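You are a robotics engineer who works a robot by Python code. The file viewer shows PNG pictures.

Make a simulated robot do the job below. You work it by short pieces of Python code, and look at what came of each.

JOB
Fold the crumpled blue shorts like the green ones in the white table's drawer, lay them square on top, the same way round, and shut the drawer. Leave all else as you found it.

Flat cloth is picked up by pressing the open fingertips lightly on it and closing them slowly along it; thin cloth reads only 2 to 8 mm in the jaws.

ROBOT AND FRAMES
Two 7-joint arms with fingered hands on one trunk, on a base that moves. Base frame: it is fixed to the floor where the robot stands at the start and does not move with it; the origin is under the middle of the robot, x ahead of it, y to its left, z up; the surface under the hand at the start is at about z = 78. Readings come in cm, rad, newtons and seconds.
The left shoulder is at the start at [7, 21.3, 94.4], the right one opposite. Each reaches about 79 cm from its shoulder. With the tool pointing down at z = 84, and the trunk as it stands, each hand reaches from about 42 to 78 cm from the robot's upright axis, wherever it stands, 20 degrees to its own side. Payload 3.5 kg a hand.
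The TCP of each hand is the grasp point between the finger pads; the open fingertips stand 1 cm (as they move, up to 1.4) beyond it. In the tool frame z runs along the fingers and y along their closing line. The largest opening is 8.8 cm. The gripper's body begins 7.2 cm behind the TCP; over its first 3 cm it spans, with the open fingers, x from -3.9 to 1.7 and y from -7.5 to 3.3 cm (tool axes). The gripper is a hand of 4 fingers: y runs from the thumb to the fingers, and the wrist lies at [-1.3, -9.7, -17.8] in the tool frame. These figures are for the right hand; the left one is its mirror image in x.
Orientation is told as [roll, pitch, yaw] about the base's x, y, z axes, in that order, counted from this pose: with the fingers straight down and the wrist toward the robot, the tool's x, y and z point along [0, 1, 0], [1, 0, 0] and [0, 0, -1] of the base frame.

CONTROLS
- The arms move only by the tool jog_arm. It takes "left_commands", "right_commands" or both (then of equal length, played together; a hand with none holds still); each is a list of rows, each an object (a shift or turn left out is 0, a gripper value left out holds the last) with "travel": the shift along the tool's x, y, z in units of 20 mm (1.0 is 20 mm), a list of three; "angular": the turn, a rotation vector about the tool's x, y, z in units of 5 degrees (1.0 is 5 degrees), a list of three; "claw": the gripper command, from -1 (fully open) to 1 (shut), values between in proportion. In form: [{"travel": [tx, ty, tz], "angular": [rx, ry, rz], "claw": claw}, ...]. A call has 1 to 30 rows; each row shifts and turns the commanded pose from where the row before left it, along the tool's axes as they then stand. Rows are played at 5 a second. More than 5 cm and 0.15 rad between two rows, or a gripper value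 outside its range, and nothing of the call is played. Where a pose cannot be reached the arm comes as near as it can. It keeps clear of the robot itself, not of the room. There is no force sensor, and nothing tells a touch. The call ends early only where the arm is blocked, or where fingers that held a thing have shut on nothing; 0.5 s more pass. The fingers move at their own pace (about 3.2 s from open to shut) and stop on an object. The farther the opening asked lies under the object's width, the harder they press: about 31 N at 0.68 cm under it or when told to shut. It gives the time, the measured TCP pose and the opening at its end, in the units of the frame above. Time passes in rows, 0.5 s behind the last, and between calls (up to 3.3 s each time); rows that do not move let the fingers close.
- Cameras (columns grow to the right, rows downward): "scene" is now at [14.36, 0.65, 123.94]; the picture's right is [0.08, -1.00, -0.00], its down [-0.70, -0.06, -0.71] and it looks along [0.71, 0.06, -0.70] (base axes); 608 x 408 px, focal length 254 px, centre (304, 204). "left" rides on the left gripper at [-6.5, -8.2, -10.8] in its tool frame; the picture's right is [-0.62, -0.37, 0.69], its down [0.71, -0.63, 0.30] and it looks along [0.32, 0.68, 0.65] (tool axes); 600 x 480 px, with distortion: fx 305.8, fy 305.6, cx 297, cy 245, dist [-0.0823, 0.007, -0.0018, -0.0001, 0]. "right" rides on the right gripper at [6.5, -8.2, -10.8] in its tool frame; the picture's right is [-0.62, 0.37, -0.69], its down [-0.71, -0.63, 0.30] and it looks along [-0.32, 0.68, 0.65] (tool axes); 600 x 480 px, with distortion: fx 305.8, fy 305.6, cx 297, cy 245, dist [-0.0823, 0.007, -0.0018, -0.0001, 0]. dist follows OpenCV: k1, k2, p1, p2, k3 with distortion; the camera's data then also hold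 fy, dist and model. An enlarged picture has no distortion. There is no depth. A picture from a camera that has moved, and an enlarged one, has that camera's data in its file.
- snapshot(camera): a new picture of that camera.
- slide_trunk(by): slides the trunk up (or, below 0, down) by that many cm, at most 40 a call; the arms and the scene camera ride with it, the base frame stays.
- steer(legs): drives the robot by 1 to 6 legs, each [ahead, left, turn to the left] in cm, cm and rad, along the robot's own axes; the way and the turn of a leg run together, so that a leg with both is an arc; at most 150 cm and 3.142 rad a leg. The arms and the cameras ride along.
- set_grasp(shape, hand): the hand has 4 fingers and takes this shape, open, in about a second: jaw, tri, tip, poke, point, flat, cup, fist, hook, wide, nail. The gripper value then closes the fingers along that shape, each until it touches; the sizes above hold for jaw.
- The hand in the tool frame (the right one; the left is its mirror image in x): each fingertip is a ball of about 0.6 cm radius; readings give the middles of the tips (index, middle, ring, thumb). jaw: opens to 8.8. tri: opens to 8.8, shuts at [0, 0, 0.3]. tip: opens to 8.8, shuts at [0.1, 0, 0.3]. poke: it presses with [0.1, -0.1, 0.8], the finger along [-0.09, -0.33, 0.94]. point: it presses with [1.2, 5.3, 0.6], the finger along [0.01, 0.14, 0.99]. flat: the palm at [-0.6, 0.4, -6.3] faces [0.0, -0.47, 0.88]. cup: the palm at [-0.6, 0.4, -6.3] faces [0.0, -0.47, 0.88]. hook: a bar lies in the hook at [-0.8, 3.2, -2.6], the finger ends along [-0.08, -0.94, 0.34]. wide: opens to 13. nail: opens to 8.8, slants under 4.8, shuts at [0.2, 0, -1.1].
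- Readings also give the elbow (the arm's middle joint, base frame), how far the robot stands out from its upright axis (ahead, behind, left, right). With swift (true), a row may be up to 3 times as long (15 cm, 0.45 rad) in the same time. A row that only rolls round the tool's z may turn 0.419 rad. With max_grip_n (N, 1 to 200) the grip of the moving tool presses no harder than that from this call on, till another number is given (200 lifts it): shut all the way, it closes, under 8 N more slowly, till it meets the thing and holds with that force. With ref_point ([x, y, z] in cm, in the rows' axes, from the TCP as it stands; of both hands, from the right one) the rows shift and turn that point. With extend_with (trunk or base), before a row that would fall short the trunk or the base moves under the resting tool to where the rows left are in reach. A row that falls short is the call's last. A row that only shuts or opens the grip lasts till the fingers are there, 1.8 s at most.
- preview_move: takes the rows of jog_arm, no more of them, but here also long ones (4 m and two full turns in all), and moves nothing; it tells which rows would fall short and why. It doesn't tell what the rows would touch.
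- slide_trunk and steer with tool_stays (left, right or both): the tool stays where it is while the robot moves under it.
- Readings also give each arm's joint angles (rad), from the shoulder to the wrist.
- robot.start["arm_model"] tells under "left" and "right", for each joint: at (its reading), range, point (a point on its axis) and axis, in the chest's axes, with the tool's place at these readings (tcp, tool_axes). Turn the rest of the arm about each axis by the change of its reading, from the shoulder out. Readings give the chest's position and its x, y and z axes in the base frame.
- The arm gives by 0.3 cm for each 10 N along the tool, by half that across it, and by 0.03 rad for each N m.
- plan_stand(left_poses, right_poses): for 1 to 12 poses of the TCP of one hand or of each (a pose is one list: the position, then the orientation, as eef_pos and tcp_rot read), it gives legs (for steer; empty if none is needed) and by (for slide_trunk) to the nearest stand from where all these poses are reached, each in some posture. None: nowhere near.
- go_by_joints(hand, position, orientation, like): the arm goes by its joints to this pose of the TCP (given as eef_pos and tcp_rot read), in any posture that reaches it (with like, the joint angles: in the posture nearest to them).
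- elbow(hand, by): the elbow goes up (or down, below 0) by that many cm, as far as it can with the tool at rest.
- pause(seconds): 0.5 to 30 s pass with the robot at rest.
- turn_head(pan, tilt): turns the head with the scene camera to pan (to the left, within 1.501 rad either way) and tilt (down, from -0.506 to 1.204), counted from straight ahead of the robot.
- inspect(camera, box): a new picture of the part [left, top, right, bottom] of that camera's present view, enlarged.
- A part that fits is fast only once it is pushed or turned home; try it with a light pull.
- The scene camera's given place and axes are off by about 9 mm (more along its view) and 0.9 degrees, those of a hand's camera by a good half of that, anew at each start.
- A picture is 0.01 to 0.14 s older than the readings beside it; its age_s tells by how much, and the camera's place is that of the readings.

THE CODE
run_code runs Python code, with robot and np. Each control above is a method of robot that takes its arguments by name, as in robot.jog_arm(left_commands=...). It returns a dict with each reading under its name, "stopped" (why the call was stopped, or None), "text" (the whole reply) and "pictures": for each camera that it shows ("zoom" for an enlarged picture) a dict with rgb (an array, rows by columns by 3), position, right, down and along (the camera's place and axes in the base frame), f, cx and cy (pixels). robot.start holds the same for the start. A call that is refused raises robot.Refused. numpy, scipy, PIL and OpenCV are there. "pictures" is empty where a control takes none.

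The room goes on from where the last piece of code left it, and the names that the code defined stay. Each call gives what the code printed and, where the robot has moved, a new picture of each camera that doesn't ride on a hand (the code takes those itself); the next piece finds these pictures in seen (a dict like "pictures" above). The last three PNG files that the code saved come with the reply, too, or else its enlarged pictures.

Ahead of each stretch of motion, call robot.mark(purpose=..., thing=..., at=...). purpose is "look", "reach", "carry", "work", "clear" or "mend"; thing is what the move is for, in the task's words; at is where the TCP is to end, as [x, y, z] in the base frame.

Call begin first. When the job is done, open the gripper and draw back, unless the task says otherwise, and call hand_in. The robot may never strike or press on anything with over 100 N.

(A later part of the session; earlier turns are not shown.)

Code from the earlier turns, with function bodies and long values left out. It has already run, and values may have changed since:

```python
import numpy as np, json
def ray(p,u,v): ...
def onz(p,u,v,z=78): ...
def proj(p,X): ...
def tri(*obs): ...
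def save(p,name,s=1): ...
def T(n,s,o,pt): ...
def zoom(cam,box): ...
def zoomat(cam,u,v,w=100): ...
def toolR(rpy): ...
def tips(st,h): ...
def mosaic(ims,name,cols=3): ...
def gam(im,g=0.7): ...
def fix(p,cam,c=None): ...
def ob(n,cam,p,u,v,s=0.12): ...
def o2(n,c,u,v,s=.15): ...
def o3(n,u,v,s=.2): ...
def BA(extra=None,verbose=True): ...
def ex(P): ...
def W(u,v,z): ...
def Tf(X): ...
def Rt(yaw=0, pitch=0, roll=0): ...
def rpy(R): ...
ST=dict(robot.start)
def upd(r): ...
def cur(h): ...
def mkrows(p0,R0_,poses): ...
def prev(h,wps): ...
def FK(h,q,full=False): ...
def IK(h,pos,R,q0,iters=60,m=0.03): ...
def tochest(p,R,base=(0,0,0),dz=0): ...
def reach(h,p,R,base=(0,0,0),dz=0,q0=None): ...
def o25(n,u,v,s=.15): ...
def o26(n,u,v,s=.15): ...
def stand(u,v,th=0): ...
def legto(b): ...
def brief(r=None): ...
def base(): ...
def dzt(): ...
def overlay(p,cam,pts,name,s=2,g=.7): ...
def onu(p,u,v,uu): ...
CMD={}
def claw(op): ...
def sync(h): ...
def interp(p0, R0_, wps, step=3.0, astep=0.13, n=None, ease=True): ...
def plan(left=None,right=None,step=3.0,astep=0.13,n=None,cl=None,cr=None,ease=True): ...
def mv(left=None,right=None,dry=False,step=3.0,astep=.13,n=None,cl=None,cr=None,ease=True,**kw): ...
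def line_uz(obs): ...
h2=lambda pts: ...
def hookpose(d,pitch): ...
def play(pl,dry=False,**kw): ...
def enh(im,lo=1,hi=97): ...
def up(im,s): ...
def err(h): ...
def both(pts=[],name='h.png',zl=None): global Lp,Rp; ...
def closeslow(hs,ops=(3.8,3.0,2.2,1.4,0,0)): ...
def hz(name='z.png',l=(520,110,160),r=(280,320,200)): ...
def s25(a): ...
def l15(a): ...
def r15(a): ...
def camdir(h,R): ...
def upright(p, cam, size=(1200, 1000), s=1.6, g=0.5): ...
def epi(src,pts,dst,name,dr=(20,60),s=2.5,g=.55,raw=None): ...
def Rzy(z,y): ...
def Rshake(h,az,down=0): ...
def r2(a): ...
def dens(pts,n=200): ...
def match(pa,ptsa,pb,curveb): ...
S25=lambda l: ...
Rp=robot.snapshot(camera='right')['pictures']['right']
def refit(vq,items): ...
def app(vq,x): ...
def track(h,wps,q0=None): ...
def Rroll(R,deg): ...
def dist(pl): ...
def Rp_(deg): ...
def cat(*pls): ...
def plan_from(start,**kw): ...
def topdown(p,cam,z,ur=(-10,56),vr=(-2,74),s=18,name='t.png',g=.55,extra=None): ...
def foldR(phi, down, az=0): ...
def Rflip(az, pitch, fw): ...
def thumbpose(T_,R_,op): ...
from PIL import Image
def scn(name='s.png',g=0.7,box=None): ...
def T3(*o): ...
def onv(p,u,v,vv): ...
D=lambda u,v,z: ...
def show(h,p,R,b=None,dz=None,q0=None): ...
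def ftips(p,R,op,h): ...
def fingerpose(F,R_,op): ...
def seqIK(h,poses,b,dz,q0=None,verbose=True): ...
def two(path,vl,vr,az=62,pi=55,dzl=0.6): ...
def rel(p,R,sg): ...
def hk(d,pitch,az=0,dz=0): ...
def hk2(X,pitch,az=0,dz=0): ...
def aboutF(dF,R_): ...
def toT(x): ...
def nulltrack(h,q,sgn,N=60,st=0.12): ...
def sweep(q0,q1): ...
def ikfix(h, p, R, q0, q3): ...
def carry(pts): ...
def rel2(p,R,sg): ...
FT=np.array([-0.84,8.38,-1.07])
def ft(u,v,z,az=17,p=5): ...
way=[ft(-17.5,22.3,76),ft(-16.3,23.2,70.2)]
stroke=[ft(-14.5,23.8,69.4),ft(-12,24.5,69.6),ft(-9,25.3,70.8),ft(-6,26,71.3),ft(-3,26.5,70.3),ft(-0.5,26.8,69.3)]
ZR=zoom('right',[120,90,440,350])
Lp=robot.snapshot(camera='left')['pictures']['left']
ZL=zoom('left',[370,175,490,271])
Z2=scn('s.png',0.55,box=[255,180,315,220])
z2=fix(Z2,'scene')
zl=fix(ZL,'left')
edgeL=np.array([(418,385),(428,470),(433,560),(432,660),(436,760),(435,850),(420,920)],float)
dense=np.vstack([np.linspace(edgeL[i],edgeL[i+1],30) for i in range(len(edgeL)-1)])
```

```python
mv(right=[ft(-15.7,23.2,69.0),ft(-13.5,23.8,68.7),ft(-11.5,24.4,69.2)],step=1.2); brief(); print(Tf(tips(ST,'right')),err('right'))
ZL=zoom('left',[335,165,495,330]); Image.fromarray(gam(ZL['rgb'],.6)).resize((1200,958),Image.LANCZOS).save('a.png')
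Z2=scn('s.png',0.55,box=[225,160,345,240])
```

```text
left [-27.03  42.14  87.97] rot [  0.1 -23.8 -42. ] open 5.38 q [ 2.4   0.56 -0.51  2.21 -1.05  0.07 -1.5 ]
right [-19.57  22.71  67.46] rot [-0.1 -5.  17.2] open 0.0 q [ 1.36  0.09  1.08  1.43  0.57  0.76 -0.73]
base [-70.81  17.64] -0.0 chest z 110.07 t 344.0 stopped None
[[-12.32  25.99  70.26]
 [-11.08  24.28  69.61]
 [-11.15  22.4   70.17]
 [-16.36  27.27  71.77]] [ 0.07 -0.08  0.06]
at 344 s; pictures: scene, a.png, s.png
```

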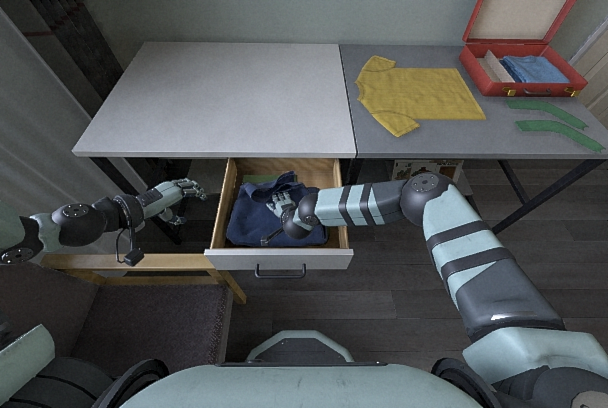

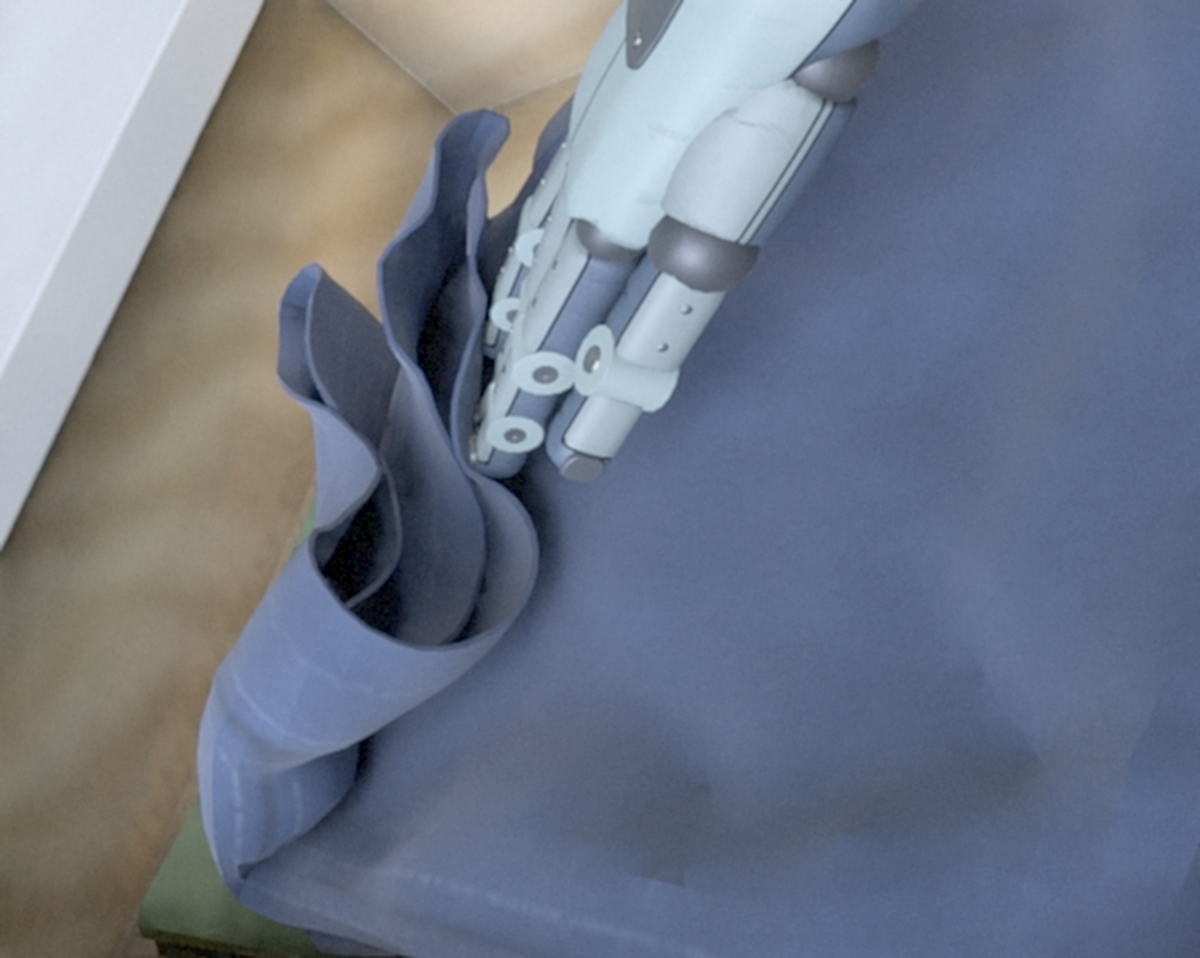

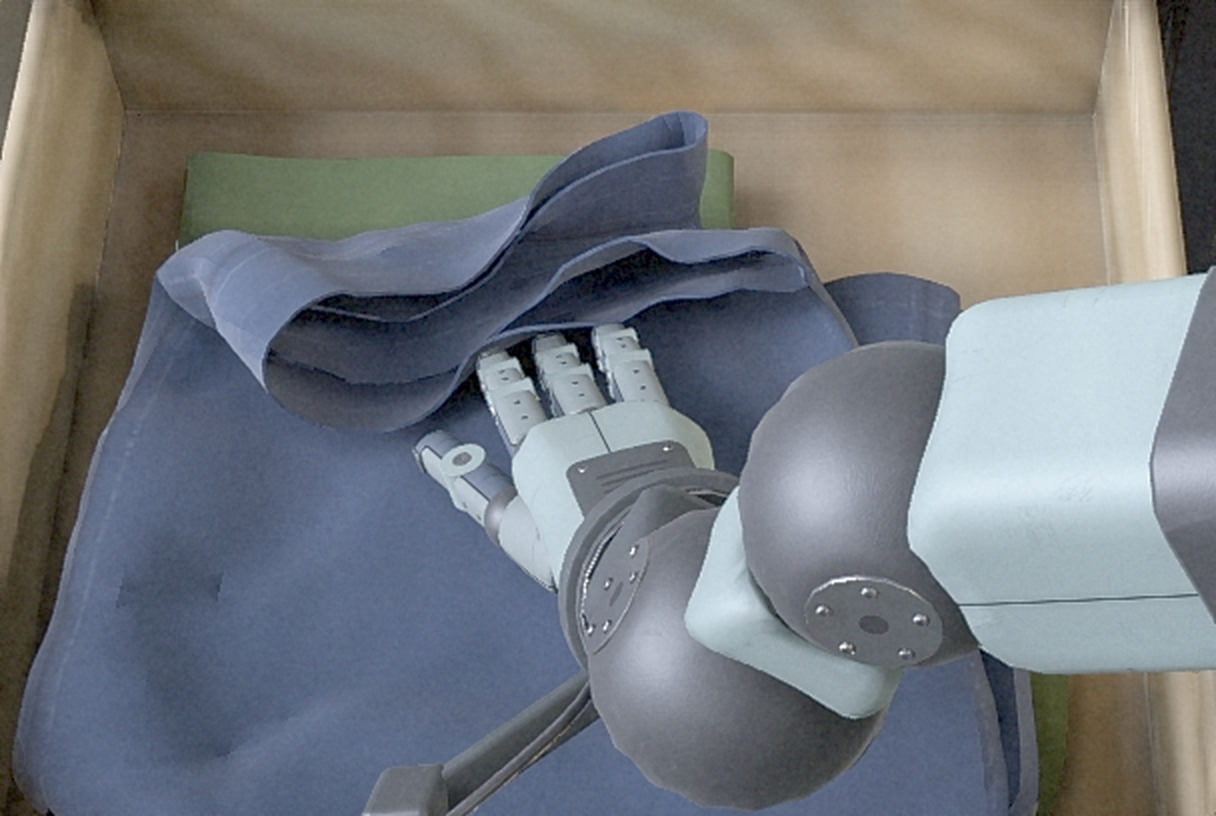

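```python
mv(right=[ft(-10,25.6,70.6),ft(-8,27.2,71.7),ft(-5.5,28.4,71.8)],step=1.3); brief(); print(Tf(tips(ST,'right')),err('right'))
ZL=zoom('left',[300,165,480,345]); Image.fromarray(gam(ZL['rgb'],.6)).resize((1200,958),Image.LANCZOS).save('a.png')
Z2=scn('s.png',0.55,box=[225,150,345,230])
```

```text
left [-27.03  42.12  87.98] rot [  0.1 -23.8 -42. ] open 5.38 q [ 2.4   0.56 -0.51  2.21 -1.05  0.07 -1.5 ]
right [-13.57  26.7   70.04] rot [-0.2 -5.  17.1] open 0.0 q [ 1.38 -0.08  1.13  1.08  0.61  0.54 -0.79]
base [-70.81  17.64] -0.0 chest z 110.07 t 346.4 stopped None
[[ -6.31  29.97  72.84]
 [ -5.15  28.35  72.09]
 [ -5.14  26.38  72.75]
 [-10.34  31.26  74.35]] [ 0.07 -0.09  0.04]
at 347 s; pictures: scene, a.png, s.png
```

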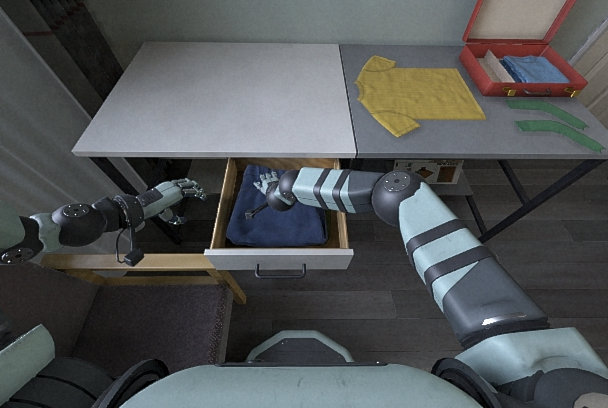

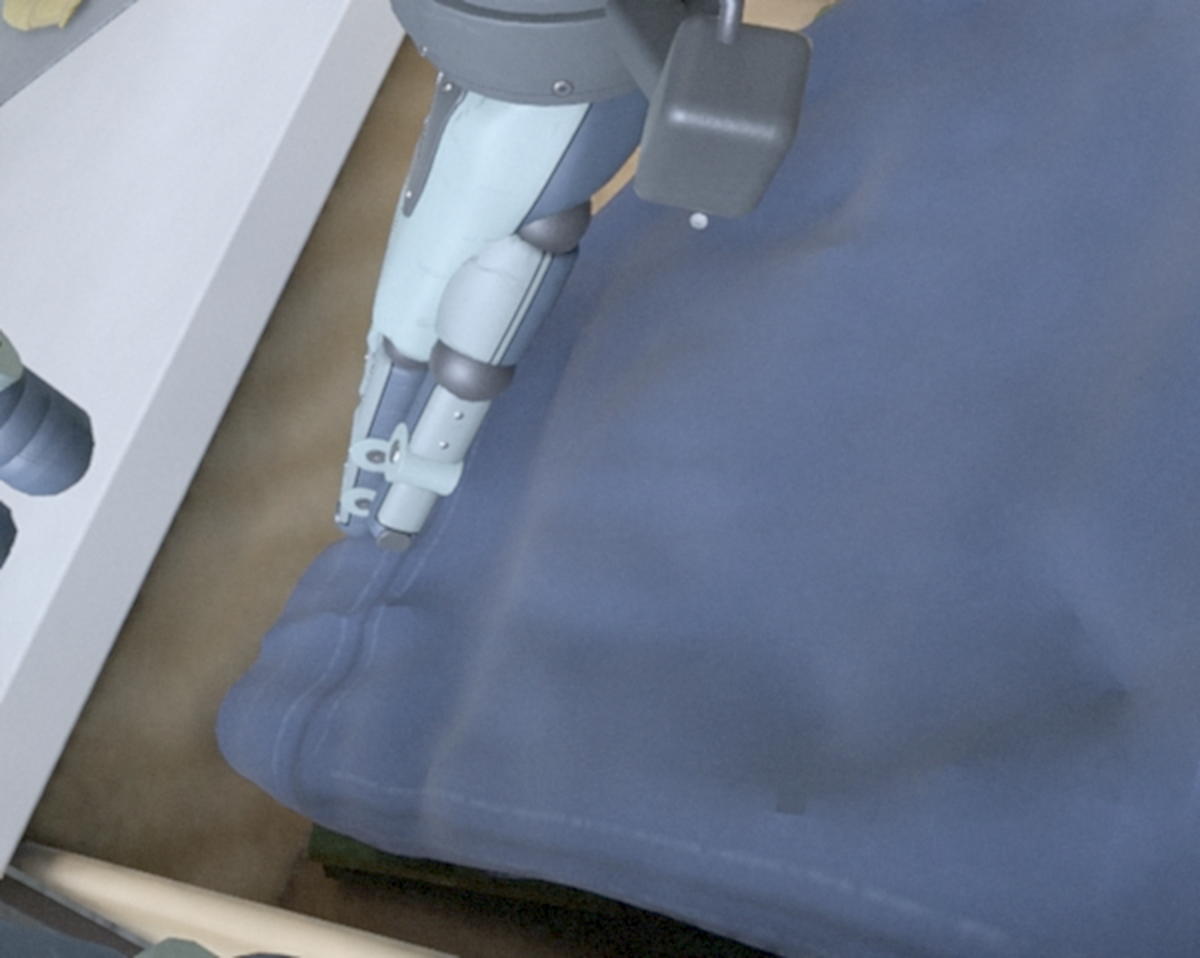

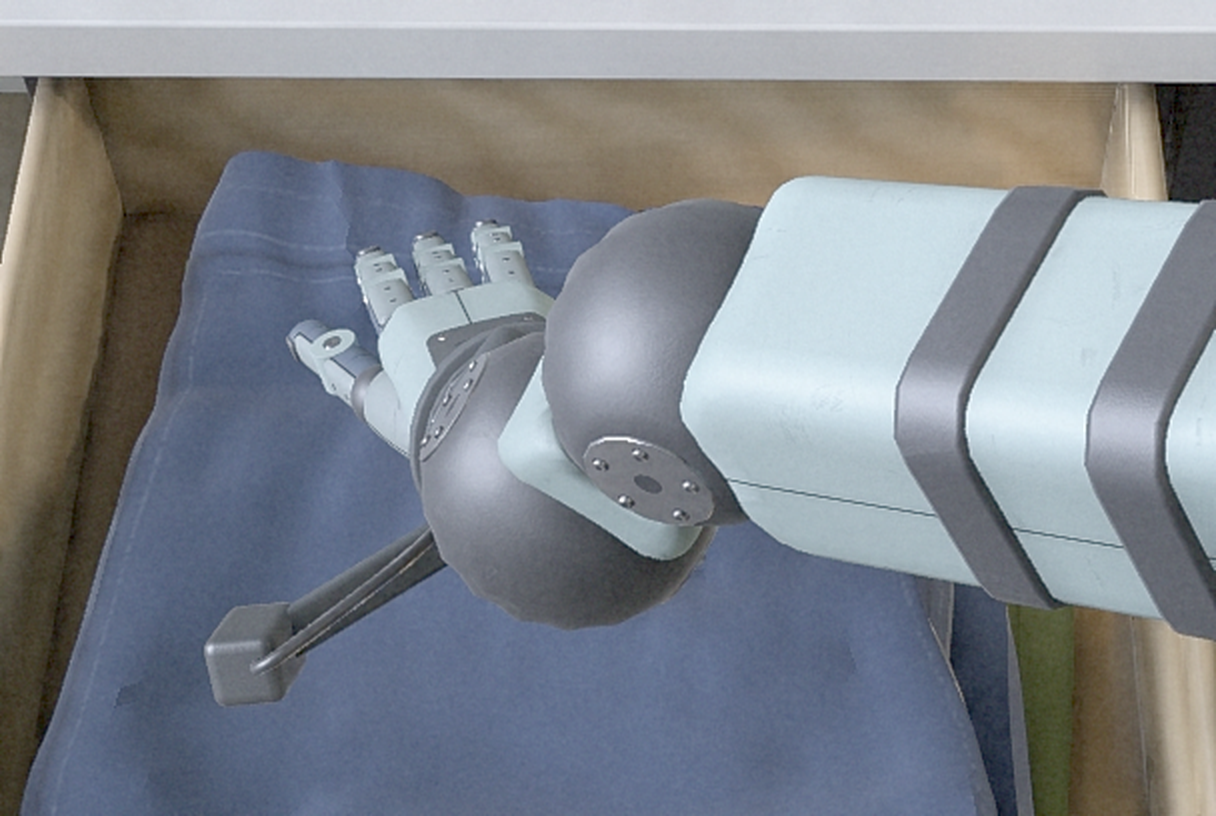

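```python
print(Tf(cur('right')[0]),Tf(CMD['right'][0]))
way=[ft(-8,26,77,19,6),ft(-16,15,83,28,8),ft(-27,4,84,38,10)]
print(mv(right=way,dry=True))
robot.mark(purpose='clear',thing='folded blue shorts',at=list(map(float,way[-1][0])))
mv(right=way,step=3.5); brief()
both(); S=scn(box=[200,140,370,270],g=0.6)
topdown(S,'scene',69.5,ur=(-35,6),vr=(1,45),s=20)
```

```text
[-13.57  26.7   70.04] [-13.64  26.79  70.  ]
every row is in reach
left [-27.    42.06  87.97] rot [  0.2 -23.7 -42. ] open 5.38 q [ 2.4   0.58 -0.5   2.2  -1.03  0.07 -1.5 ]
right [-33.86  -0.51  81.58] rot [ -0.2 -10.2  38.1] open 0.0 q [ 1.74  1.41  0.92  2.48  0.33  0.49 -1.63]
base [-70.81  17.64] -0.0 chest z 110.05 t 349.6 stopped None
at 350 s; pictures: scene, h.png, s.png, t.png
```

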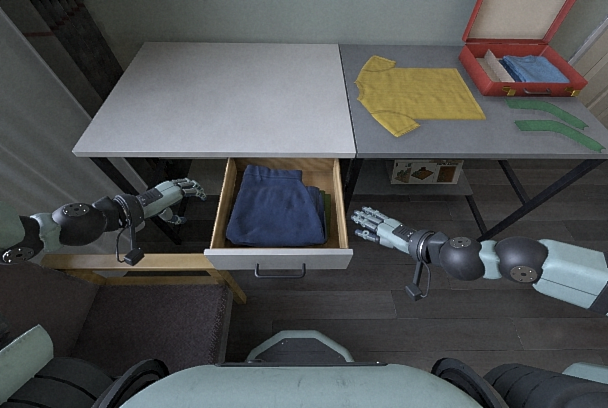

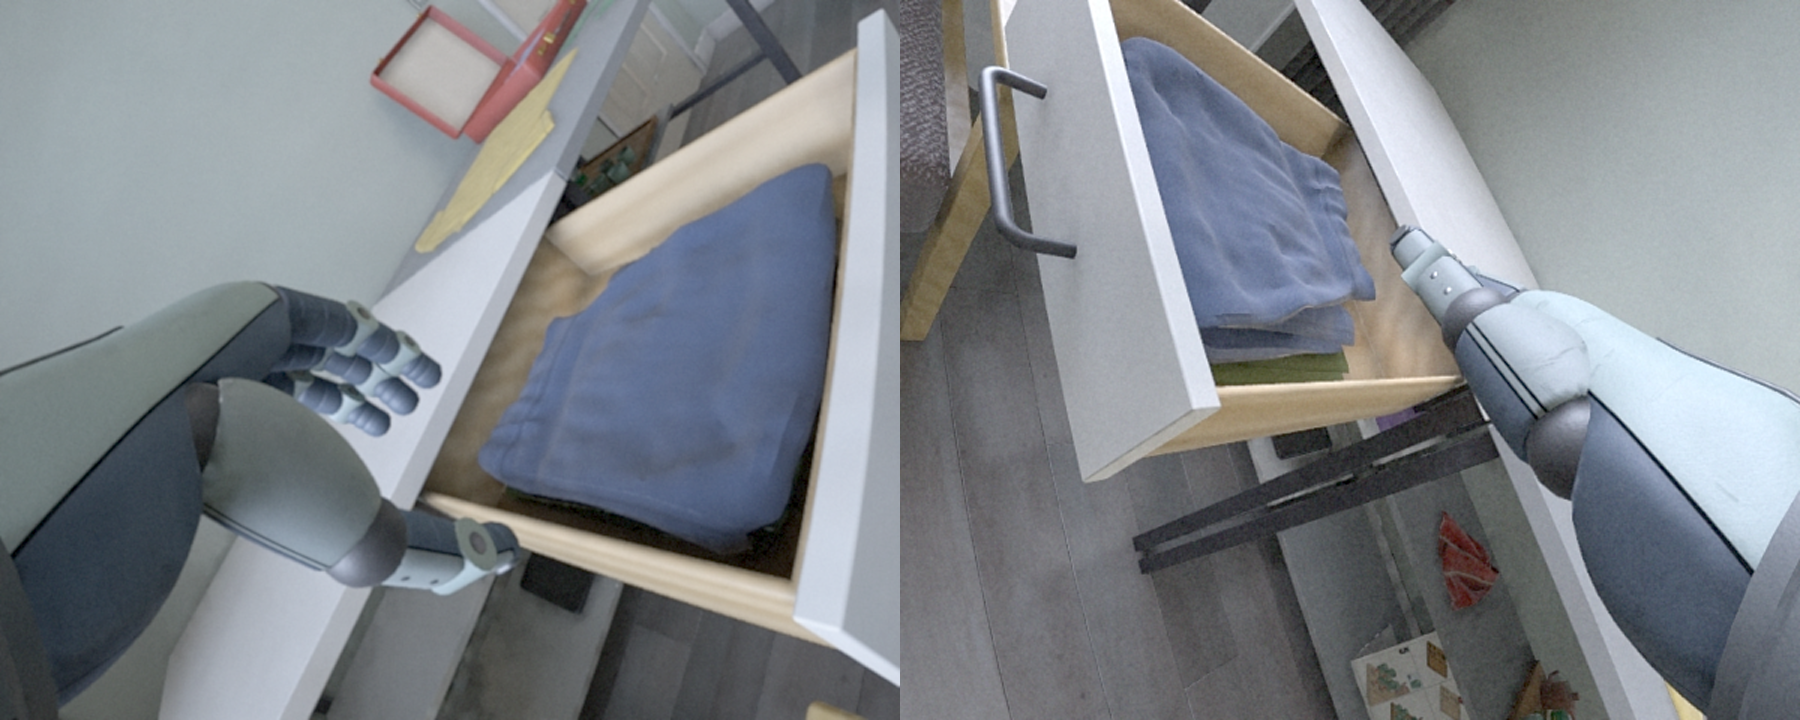

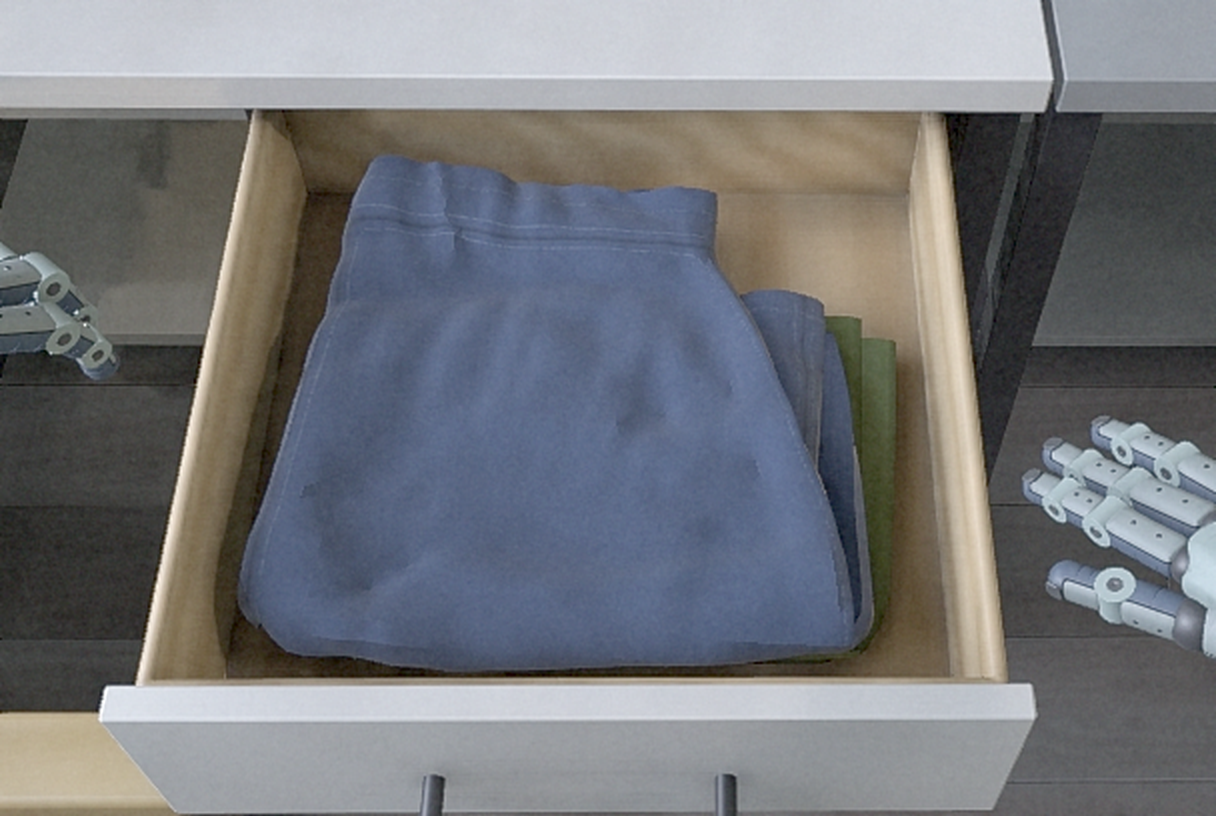

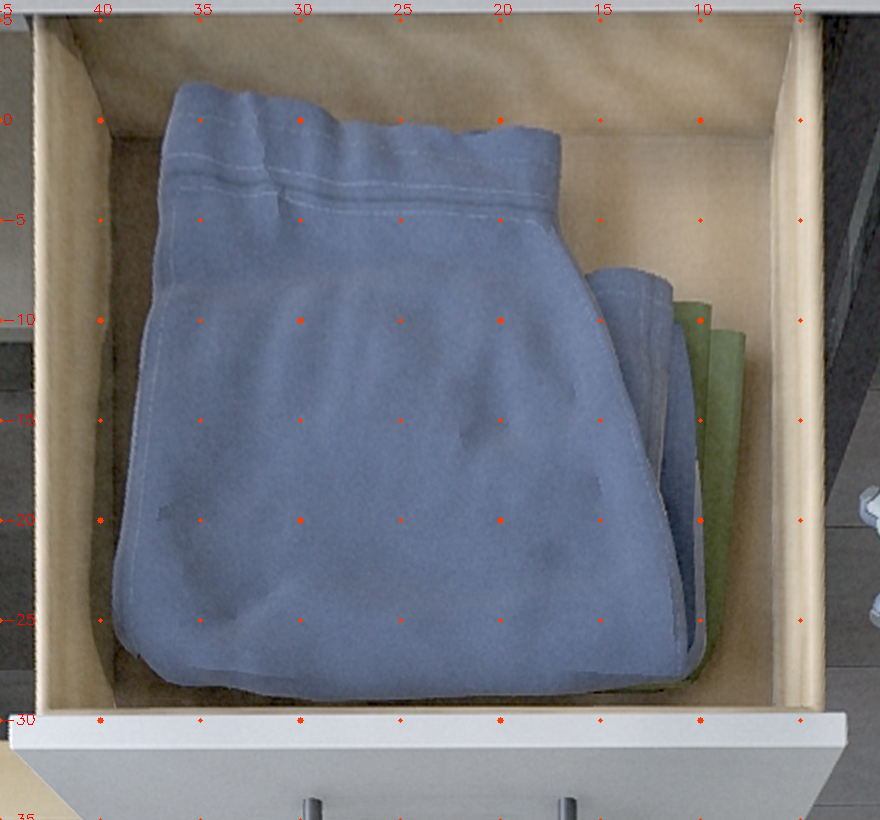

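```python
ZR=zoom('right',[180,110,350,270]); Image.fromarray(gam(ZR['rgb'],0.5)).resize((1200,958),Image.LANCZOS).save('b.png')
ZL=zoom('left',[300,190,560,400]); Image.fromarray(gam(ZL['rgb'],.5)).resize((1200,958),Image.LANCZOS).save('a.png')
Z2=scn('s.png',0.55,box=[215,155,360,252])
```

```text
at 350 s; pictures: b.png, a.png, s.png
```

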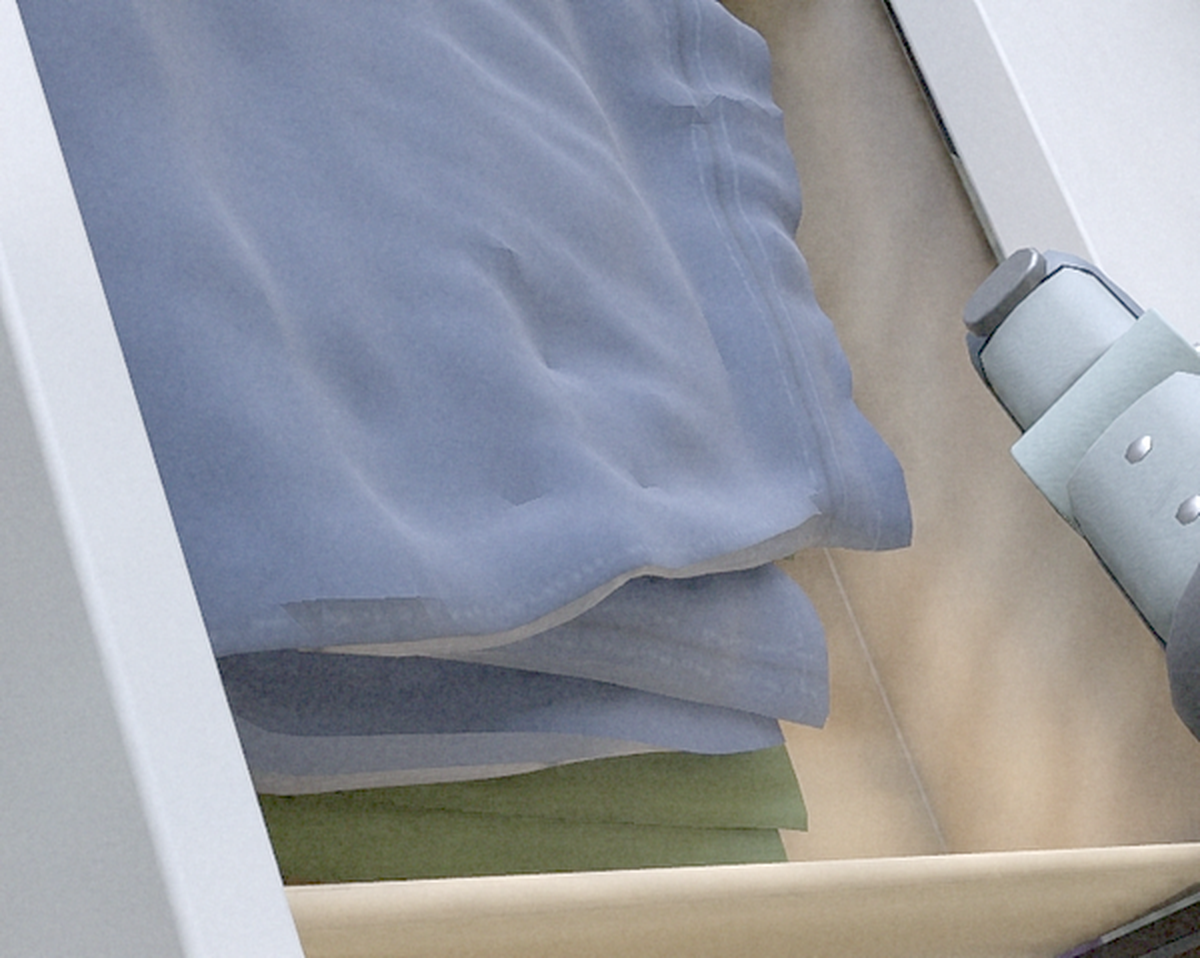

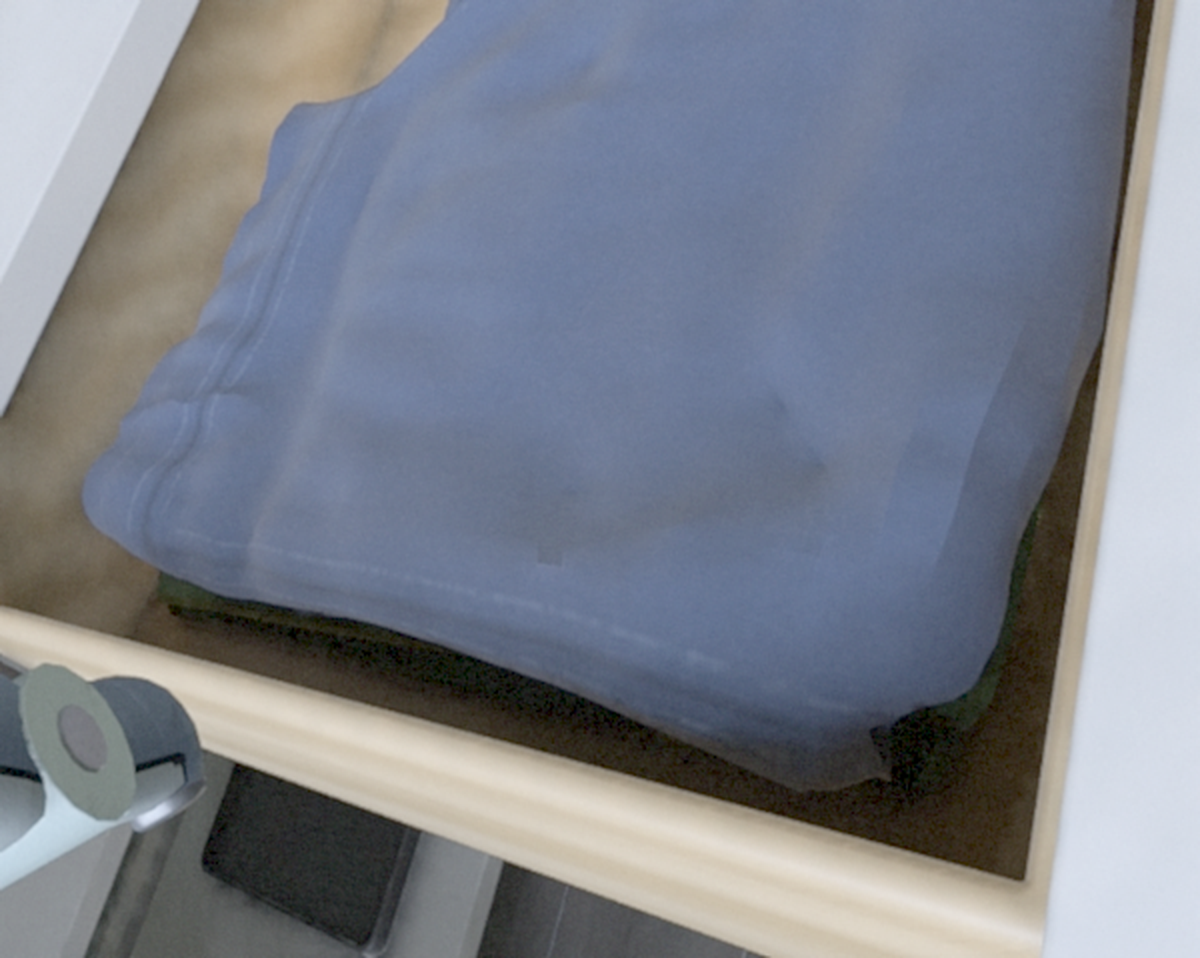

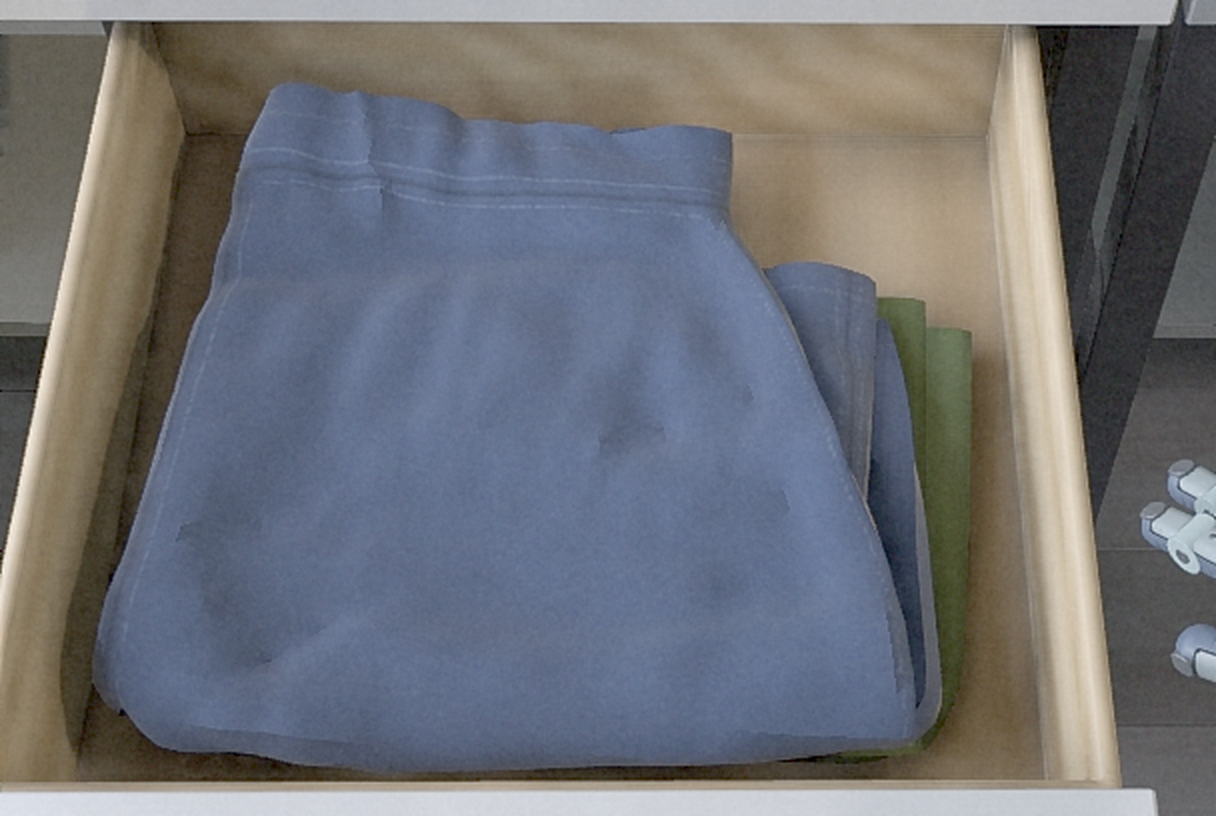

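```python
z2=fix(Z2,'scene');zl=fix(ZL,'left');zr=fix(ZR,'right')
print('blue C2',T3((z2,731,133),(zr,905,470)),T3((z2,731,140),(zr,912,545)))
print('blue hem up',T3((z2,876,285),(zr,825,727)),'blue hem low',T3((z2,886,322),(zr,785,742)))
print('green hem',T3((z2,924,301),(zr,806,829)))
print('top',T3((z2,603,443),(zr,512,250)),T3((z2,383,188),(zr,668,107)),T3((z2,178,540),(zl,540,560)))
print('blue wb L',T3((z2,285,84),(zl,85,490)),'near L',T3((z2,122,714),(zl,890,780)))
print('green wb L',Tf(onz(zl,160/2,598/2,66.8)),'green fold L',Tf(onz(zl,975/2,722/2,66.8)))
Sf_=fix(S,'scene'); print('front',Tf(onz(Sf_,850/2,721/2,75)),Tf(onz(Sf_,300/2,721/2,75)),'table edge',Tf(onz(Sf_,850/2,78/2,77.75)))
Rf_=fix(Rp,'right'); print('front R corner top',Tf(onv(Rf_,(1196-900)/1.5,408/1.5,4.1)),'bottom',Tf(onv(Rf_,(1085-900)/1.5,481/1.5,4.1)))
print(ST['right_fingertips'])
appr=[ft(-33,3,80,40,10),ft(-37.5,7,76,36,12),ft(-36,10.5,71.3,32,14)]
push=[ft(-33,11,71,30,15),ft(-20,11.5,71,24,20),ft(-8,12,71,20,25),ft(-0.3,12,71,18,27)]
print(mv(right=appr+push,dry=True))
seqIK('right',appr+push,base(),dzt());
```

```text
blue C2 (array([-2.8, 17.4, 71.3]), array([0.51, 0.51])) (array([-0.7, 16.9, 69.2]), array([0.19, 0.19]))
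blue hem up (array([-7.4, 11.1, 68.1]), array([0.12, 0.12])) blue hem low (array([-9. , 10.8, 67.8]), array([0.1, 0.1]))
green hem (array([-6.8,  9. , 66.2]), array([0.05, 0.05]))
top (array([-16.2,  21.8,  70.2]), array([0.04, 0.04])) (array([-3.7, 31.3, 69. ]), array([0.33, 0.33])) (array([-21.5,  36.3,  73.1]), array([0.48, 0.48]))
blue wb L (array([-0.2, 35.1, 72. ]), array([0.2, 0.2])) near L (array([-26.5,  38.2,  69.3]), array([0.31, 0.31]))
green wb L [ 0.77 37.05 66.8 ] green fold L [-25.98  36.14  66.8 ]
front [-33.61  11.58  75.  ] [-33.61  34.1   75.  ] table edge [-0.1  10.21 77.75]
front R corner top [-32.57   4.1   73.78] bottom [-32.43   4.1   61.2 ]
[[0.99, 8.11, -2.11], [-0.9, 8.68, -1.3], [-2.79, 8.16, -2.0], [3.56, 4.64, -3.93]]
right hand would fall short: row 4, 5 (row 4: joint 4 at its end (1 is at the shoulder); short by 2.9 cm and 0.035 rad; another posture of the arm reaches the last pose; with extend_with the robot looks for a place from which the rows are in reach)
right [-40.  -2.  77.] [ 1.56  1.53  0.76  2.48  0.05  0.43 -2.01] 0.5
right [-44.   3.  73.] [ 1.28  0.88  0.19  2.48 -1.24  0.6  -2.54] 0.6
right [-43.   7.  68.] [ 0.98  0.7   0.48  2.28 -1.38  0.75 -2.58] 0.0
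right [-40.   8.  68.] [ 1.04  0.66  0.51  2.21 -1.3   0.81 -2.44] 0.0
right [-27.   9.  67.] [ 1.27  0.56  0.62  1.9  -0.78  0.87 -1.76] 0.0
right [-15.  10.  66.] [ 1.27  0.43  0.77  1.47 -0.46  0.72 -1.4 ] 0.0
right [-7. 11. 66.] [ 1.21  0.3   0.87  1.09 -0.32  0.53 -1.25] 0.0
at 350 s; pictures: scene
```

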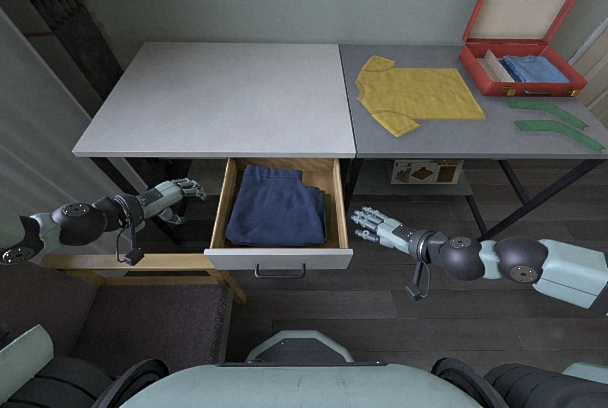

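```python
FT=np.array([-0.9,8.68,-1.3])
for nm,appr in {'a':[ft(-30.5,-1,77,42,20),ft(-36,2,72,40,28),ft(-36,9.5,71,34,28)],
                'b':[ft(-30.5,-2,75,48,20),ft(-36,1,71.5,48,25),ft(-36,9,71,42,25)],
                'c':[ft(-30.5,-2,75,45,25),ft(-36,1,71,42,35),ft(-36,9.5,70.5,36,35)]}.items():
    push=[ft(-30,11,71,30,26),ft(-20,11.5,71,24,25),ft(-8,12,71,18,26),ft(-0.3,12,71,14,28)]
    print(nm,mv(right=appr+push,dry=True))
    seqIK('right',appr+push[-1:],base(),dzt());
```

```text
a every row is in reach
right [-37.  -5.  73.] [ 1.39  1.47  0.67  2.19 -0.34  0.07 -2.19] 0.0
right [-42.  -2.  67.] [ 0.92  1.11  0.57  2.01 -1.06  0.05 -2.35] 0.0
right [-42.   6.  66.] [ 0.7   0.82  0.71  2.03 -1.28  0.34 -2.54] 0.0
right [-7. 11. 66.] [ 1.05  0.33  1.17  1.08 -0.33  0.56 -1.52] 0.0
b every row is in reach
right [-36.  -7.  71.] [ 1.39  1.43  0.67  2.05 -0.31 -0.1  -2.19] 0.0
right [-42.  -4.  67.] [ 1.07  1.23  0.58  1.98 -0.78 -0.09 -2.3 ] 0.0
right [-42.   5.  66.] [ 0.86  0.96  0.68  2.08 -1.01  0.26 -2.45] 0.0
right [-7. 11. 66.] [ 1.05  0.33  1.16  1.08 -0.33  0.56 -1.51] 0.0
c every row is in reach
right [-36.  -7.  70.] [ 1.29  1.35  0.62  2.01 -0.56 -0.11 -2.18] 0.0
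right [-41.  -3.  65.] [ 0.78  1.04  0.64  1.78 -1.19 -0.11 -2.24] 0.0
right [-42.   6.  64.] [ 0.62  0.79  0.76  1.86 -1.31  0.17 -2.46] 0.0
right [-7. 11. 66.] [ 1.02  0.34  1.22  1.08 -0.33  0.55 -1.56] 0.0
at 350 s; pictures: scene
```

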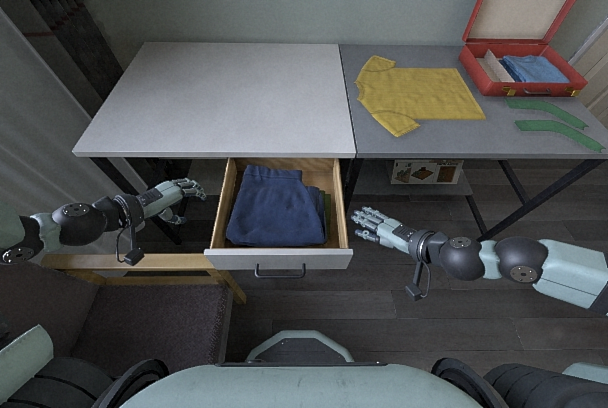

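```python
appr=[ft(-30.5,-1,77,42,20),ft(-36.2,2,71.5,40,28),ft(-36,9.5,70.2,34,28)]
push=[ft(-30,11,70,29,26),ft(-20,11.5,70,22,25),ft(-10,11.8,70,15,26),ft(-3.8,12,70,10,28)]
t=mv(right=appr+push+[ft(-0.2,12,70,9,29)],dry=True); print(t)
assert 'every row' in t
robot.mark(purpose='reach',thing="white table's drawer",at=list(map(float,appr[-1][0])))
mv(right=appr,step=3.0); print(err('right'))
robot.mark(purpose='work',thing="white table's drawer: push shut",at=list(map(float,ft(-0.3,12,70,9,29)[0])))
mv(right=push,step=2.0); brief(); print(err('right'),ST['right_fingertips'],Tf(tips(ST,'right')))
both(); S=scn(box=[200,130,380,250],g=0.6)
```

```text
every row is in reach
[ 0.02 -0.19  0.02]
left [-27.05  42.1   88.01] rot [  0.2 -23.8 -42. ] open 5.38 q [ 2.4   0.58 -0.5   2.21 -1.03  0.07 -1.5 ]
right [-11.11  11.41  64.71] rot [ -0.4 -28.4   9.7] open 0.0 q [ 0.92  0.38  1.27  1.23 -0.49  0.72 -1.74]
base [-70.81  17.64] -0.0 chest z 110.04 t 356.2 stopped None
[-0.2  -0.26 -0.07] [[0.99, 8.11, -2.11], [-0.76, 8.96, -1.77], [-2.64, 8.23, -1.96], [3.41, 4.73, -3.87]] [[-5.23 13.43 70.42]
 [-4.05 11.86 70.54]
 [-4.46  9.88 70.37]
 [-9.39 15.19 70.34]]
at 356 s; pictures: scene, h.png, s.png
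```

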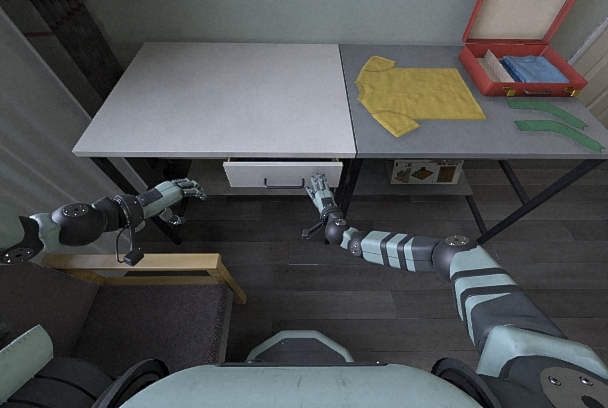

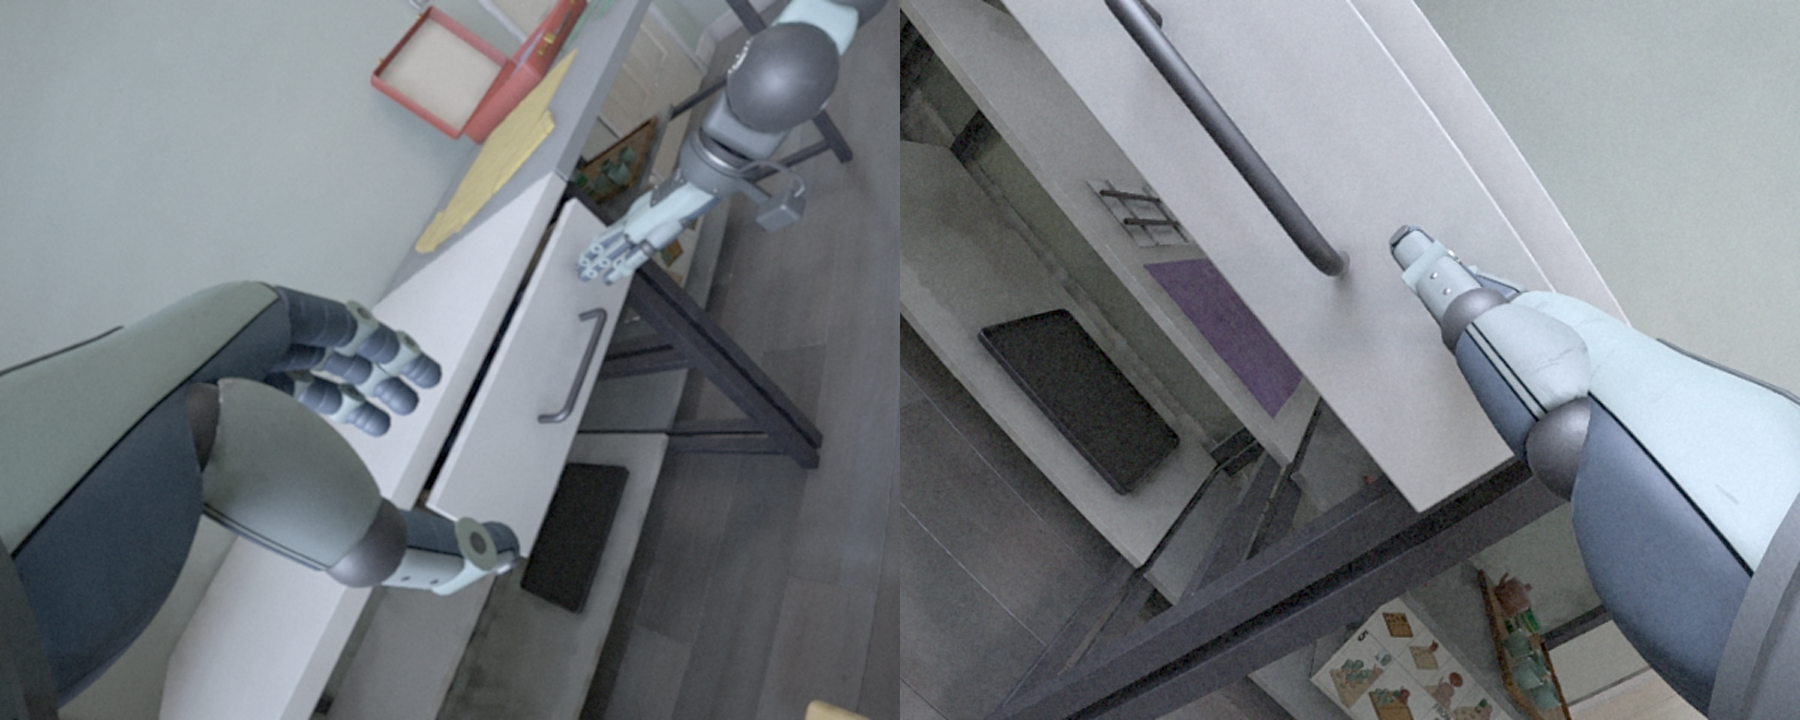

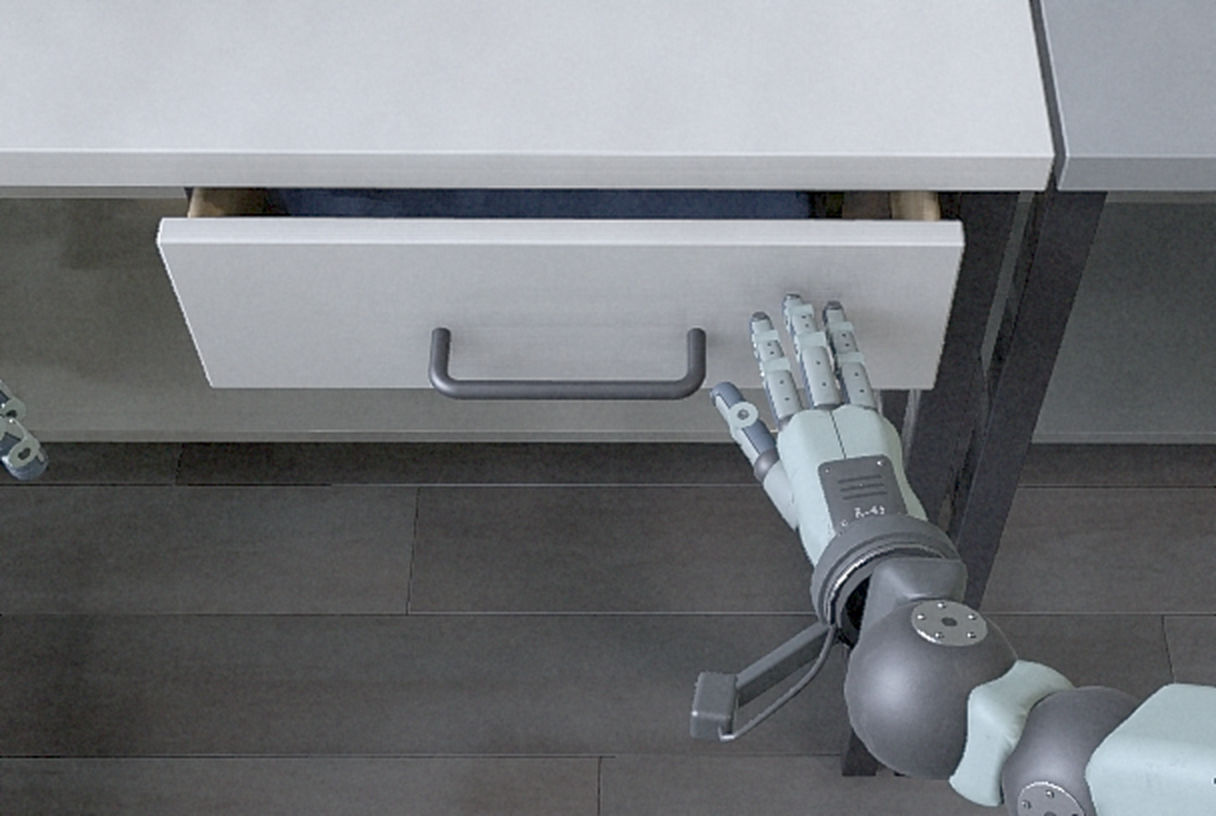

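```python
mv(right=[ft(-0.7,12,70,9,29)],step=1.2); print(err('right'),Tf(tips(ST,'right'))[1],ST['right_fingertips'][1])
for u in (0.0,0.6,1.1):
    e=err('right')
    if e[0]<-0.55: break
    mv(right=[ft(u,12,70,9,29)],n=2,ease=False); print(u,err('right'),Tf(tips(ST,'right'))[1],ST['right_fingertips'][1])
both(); S=scn(box=[200,130,380,250],g=0.6)
```

```text
[-0.24 -0.07  0.03] [-0.94 12.08 70.83] [-0.77, 9.1, -1.91]
0.0 [-0.54 -0.06  0.11] [-0.64 12.02 70.84] [-0.83, 9.01, -1.76]
0.6 [-0.99  0.07  0.17] [-0.63 12.04 70.84] [-0.93, 8.87, -1.59]
at 359 s; pictures: scene, h.png, s.png
```

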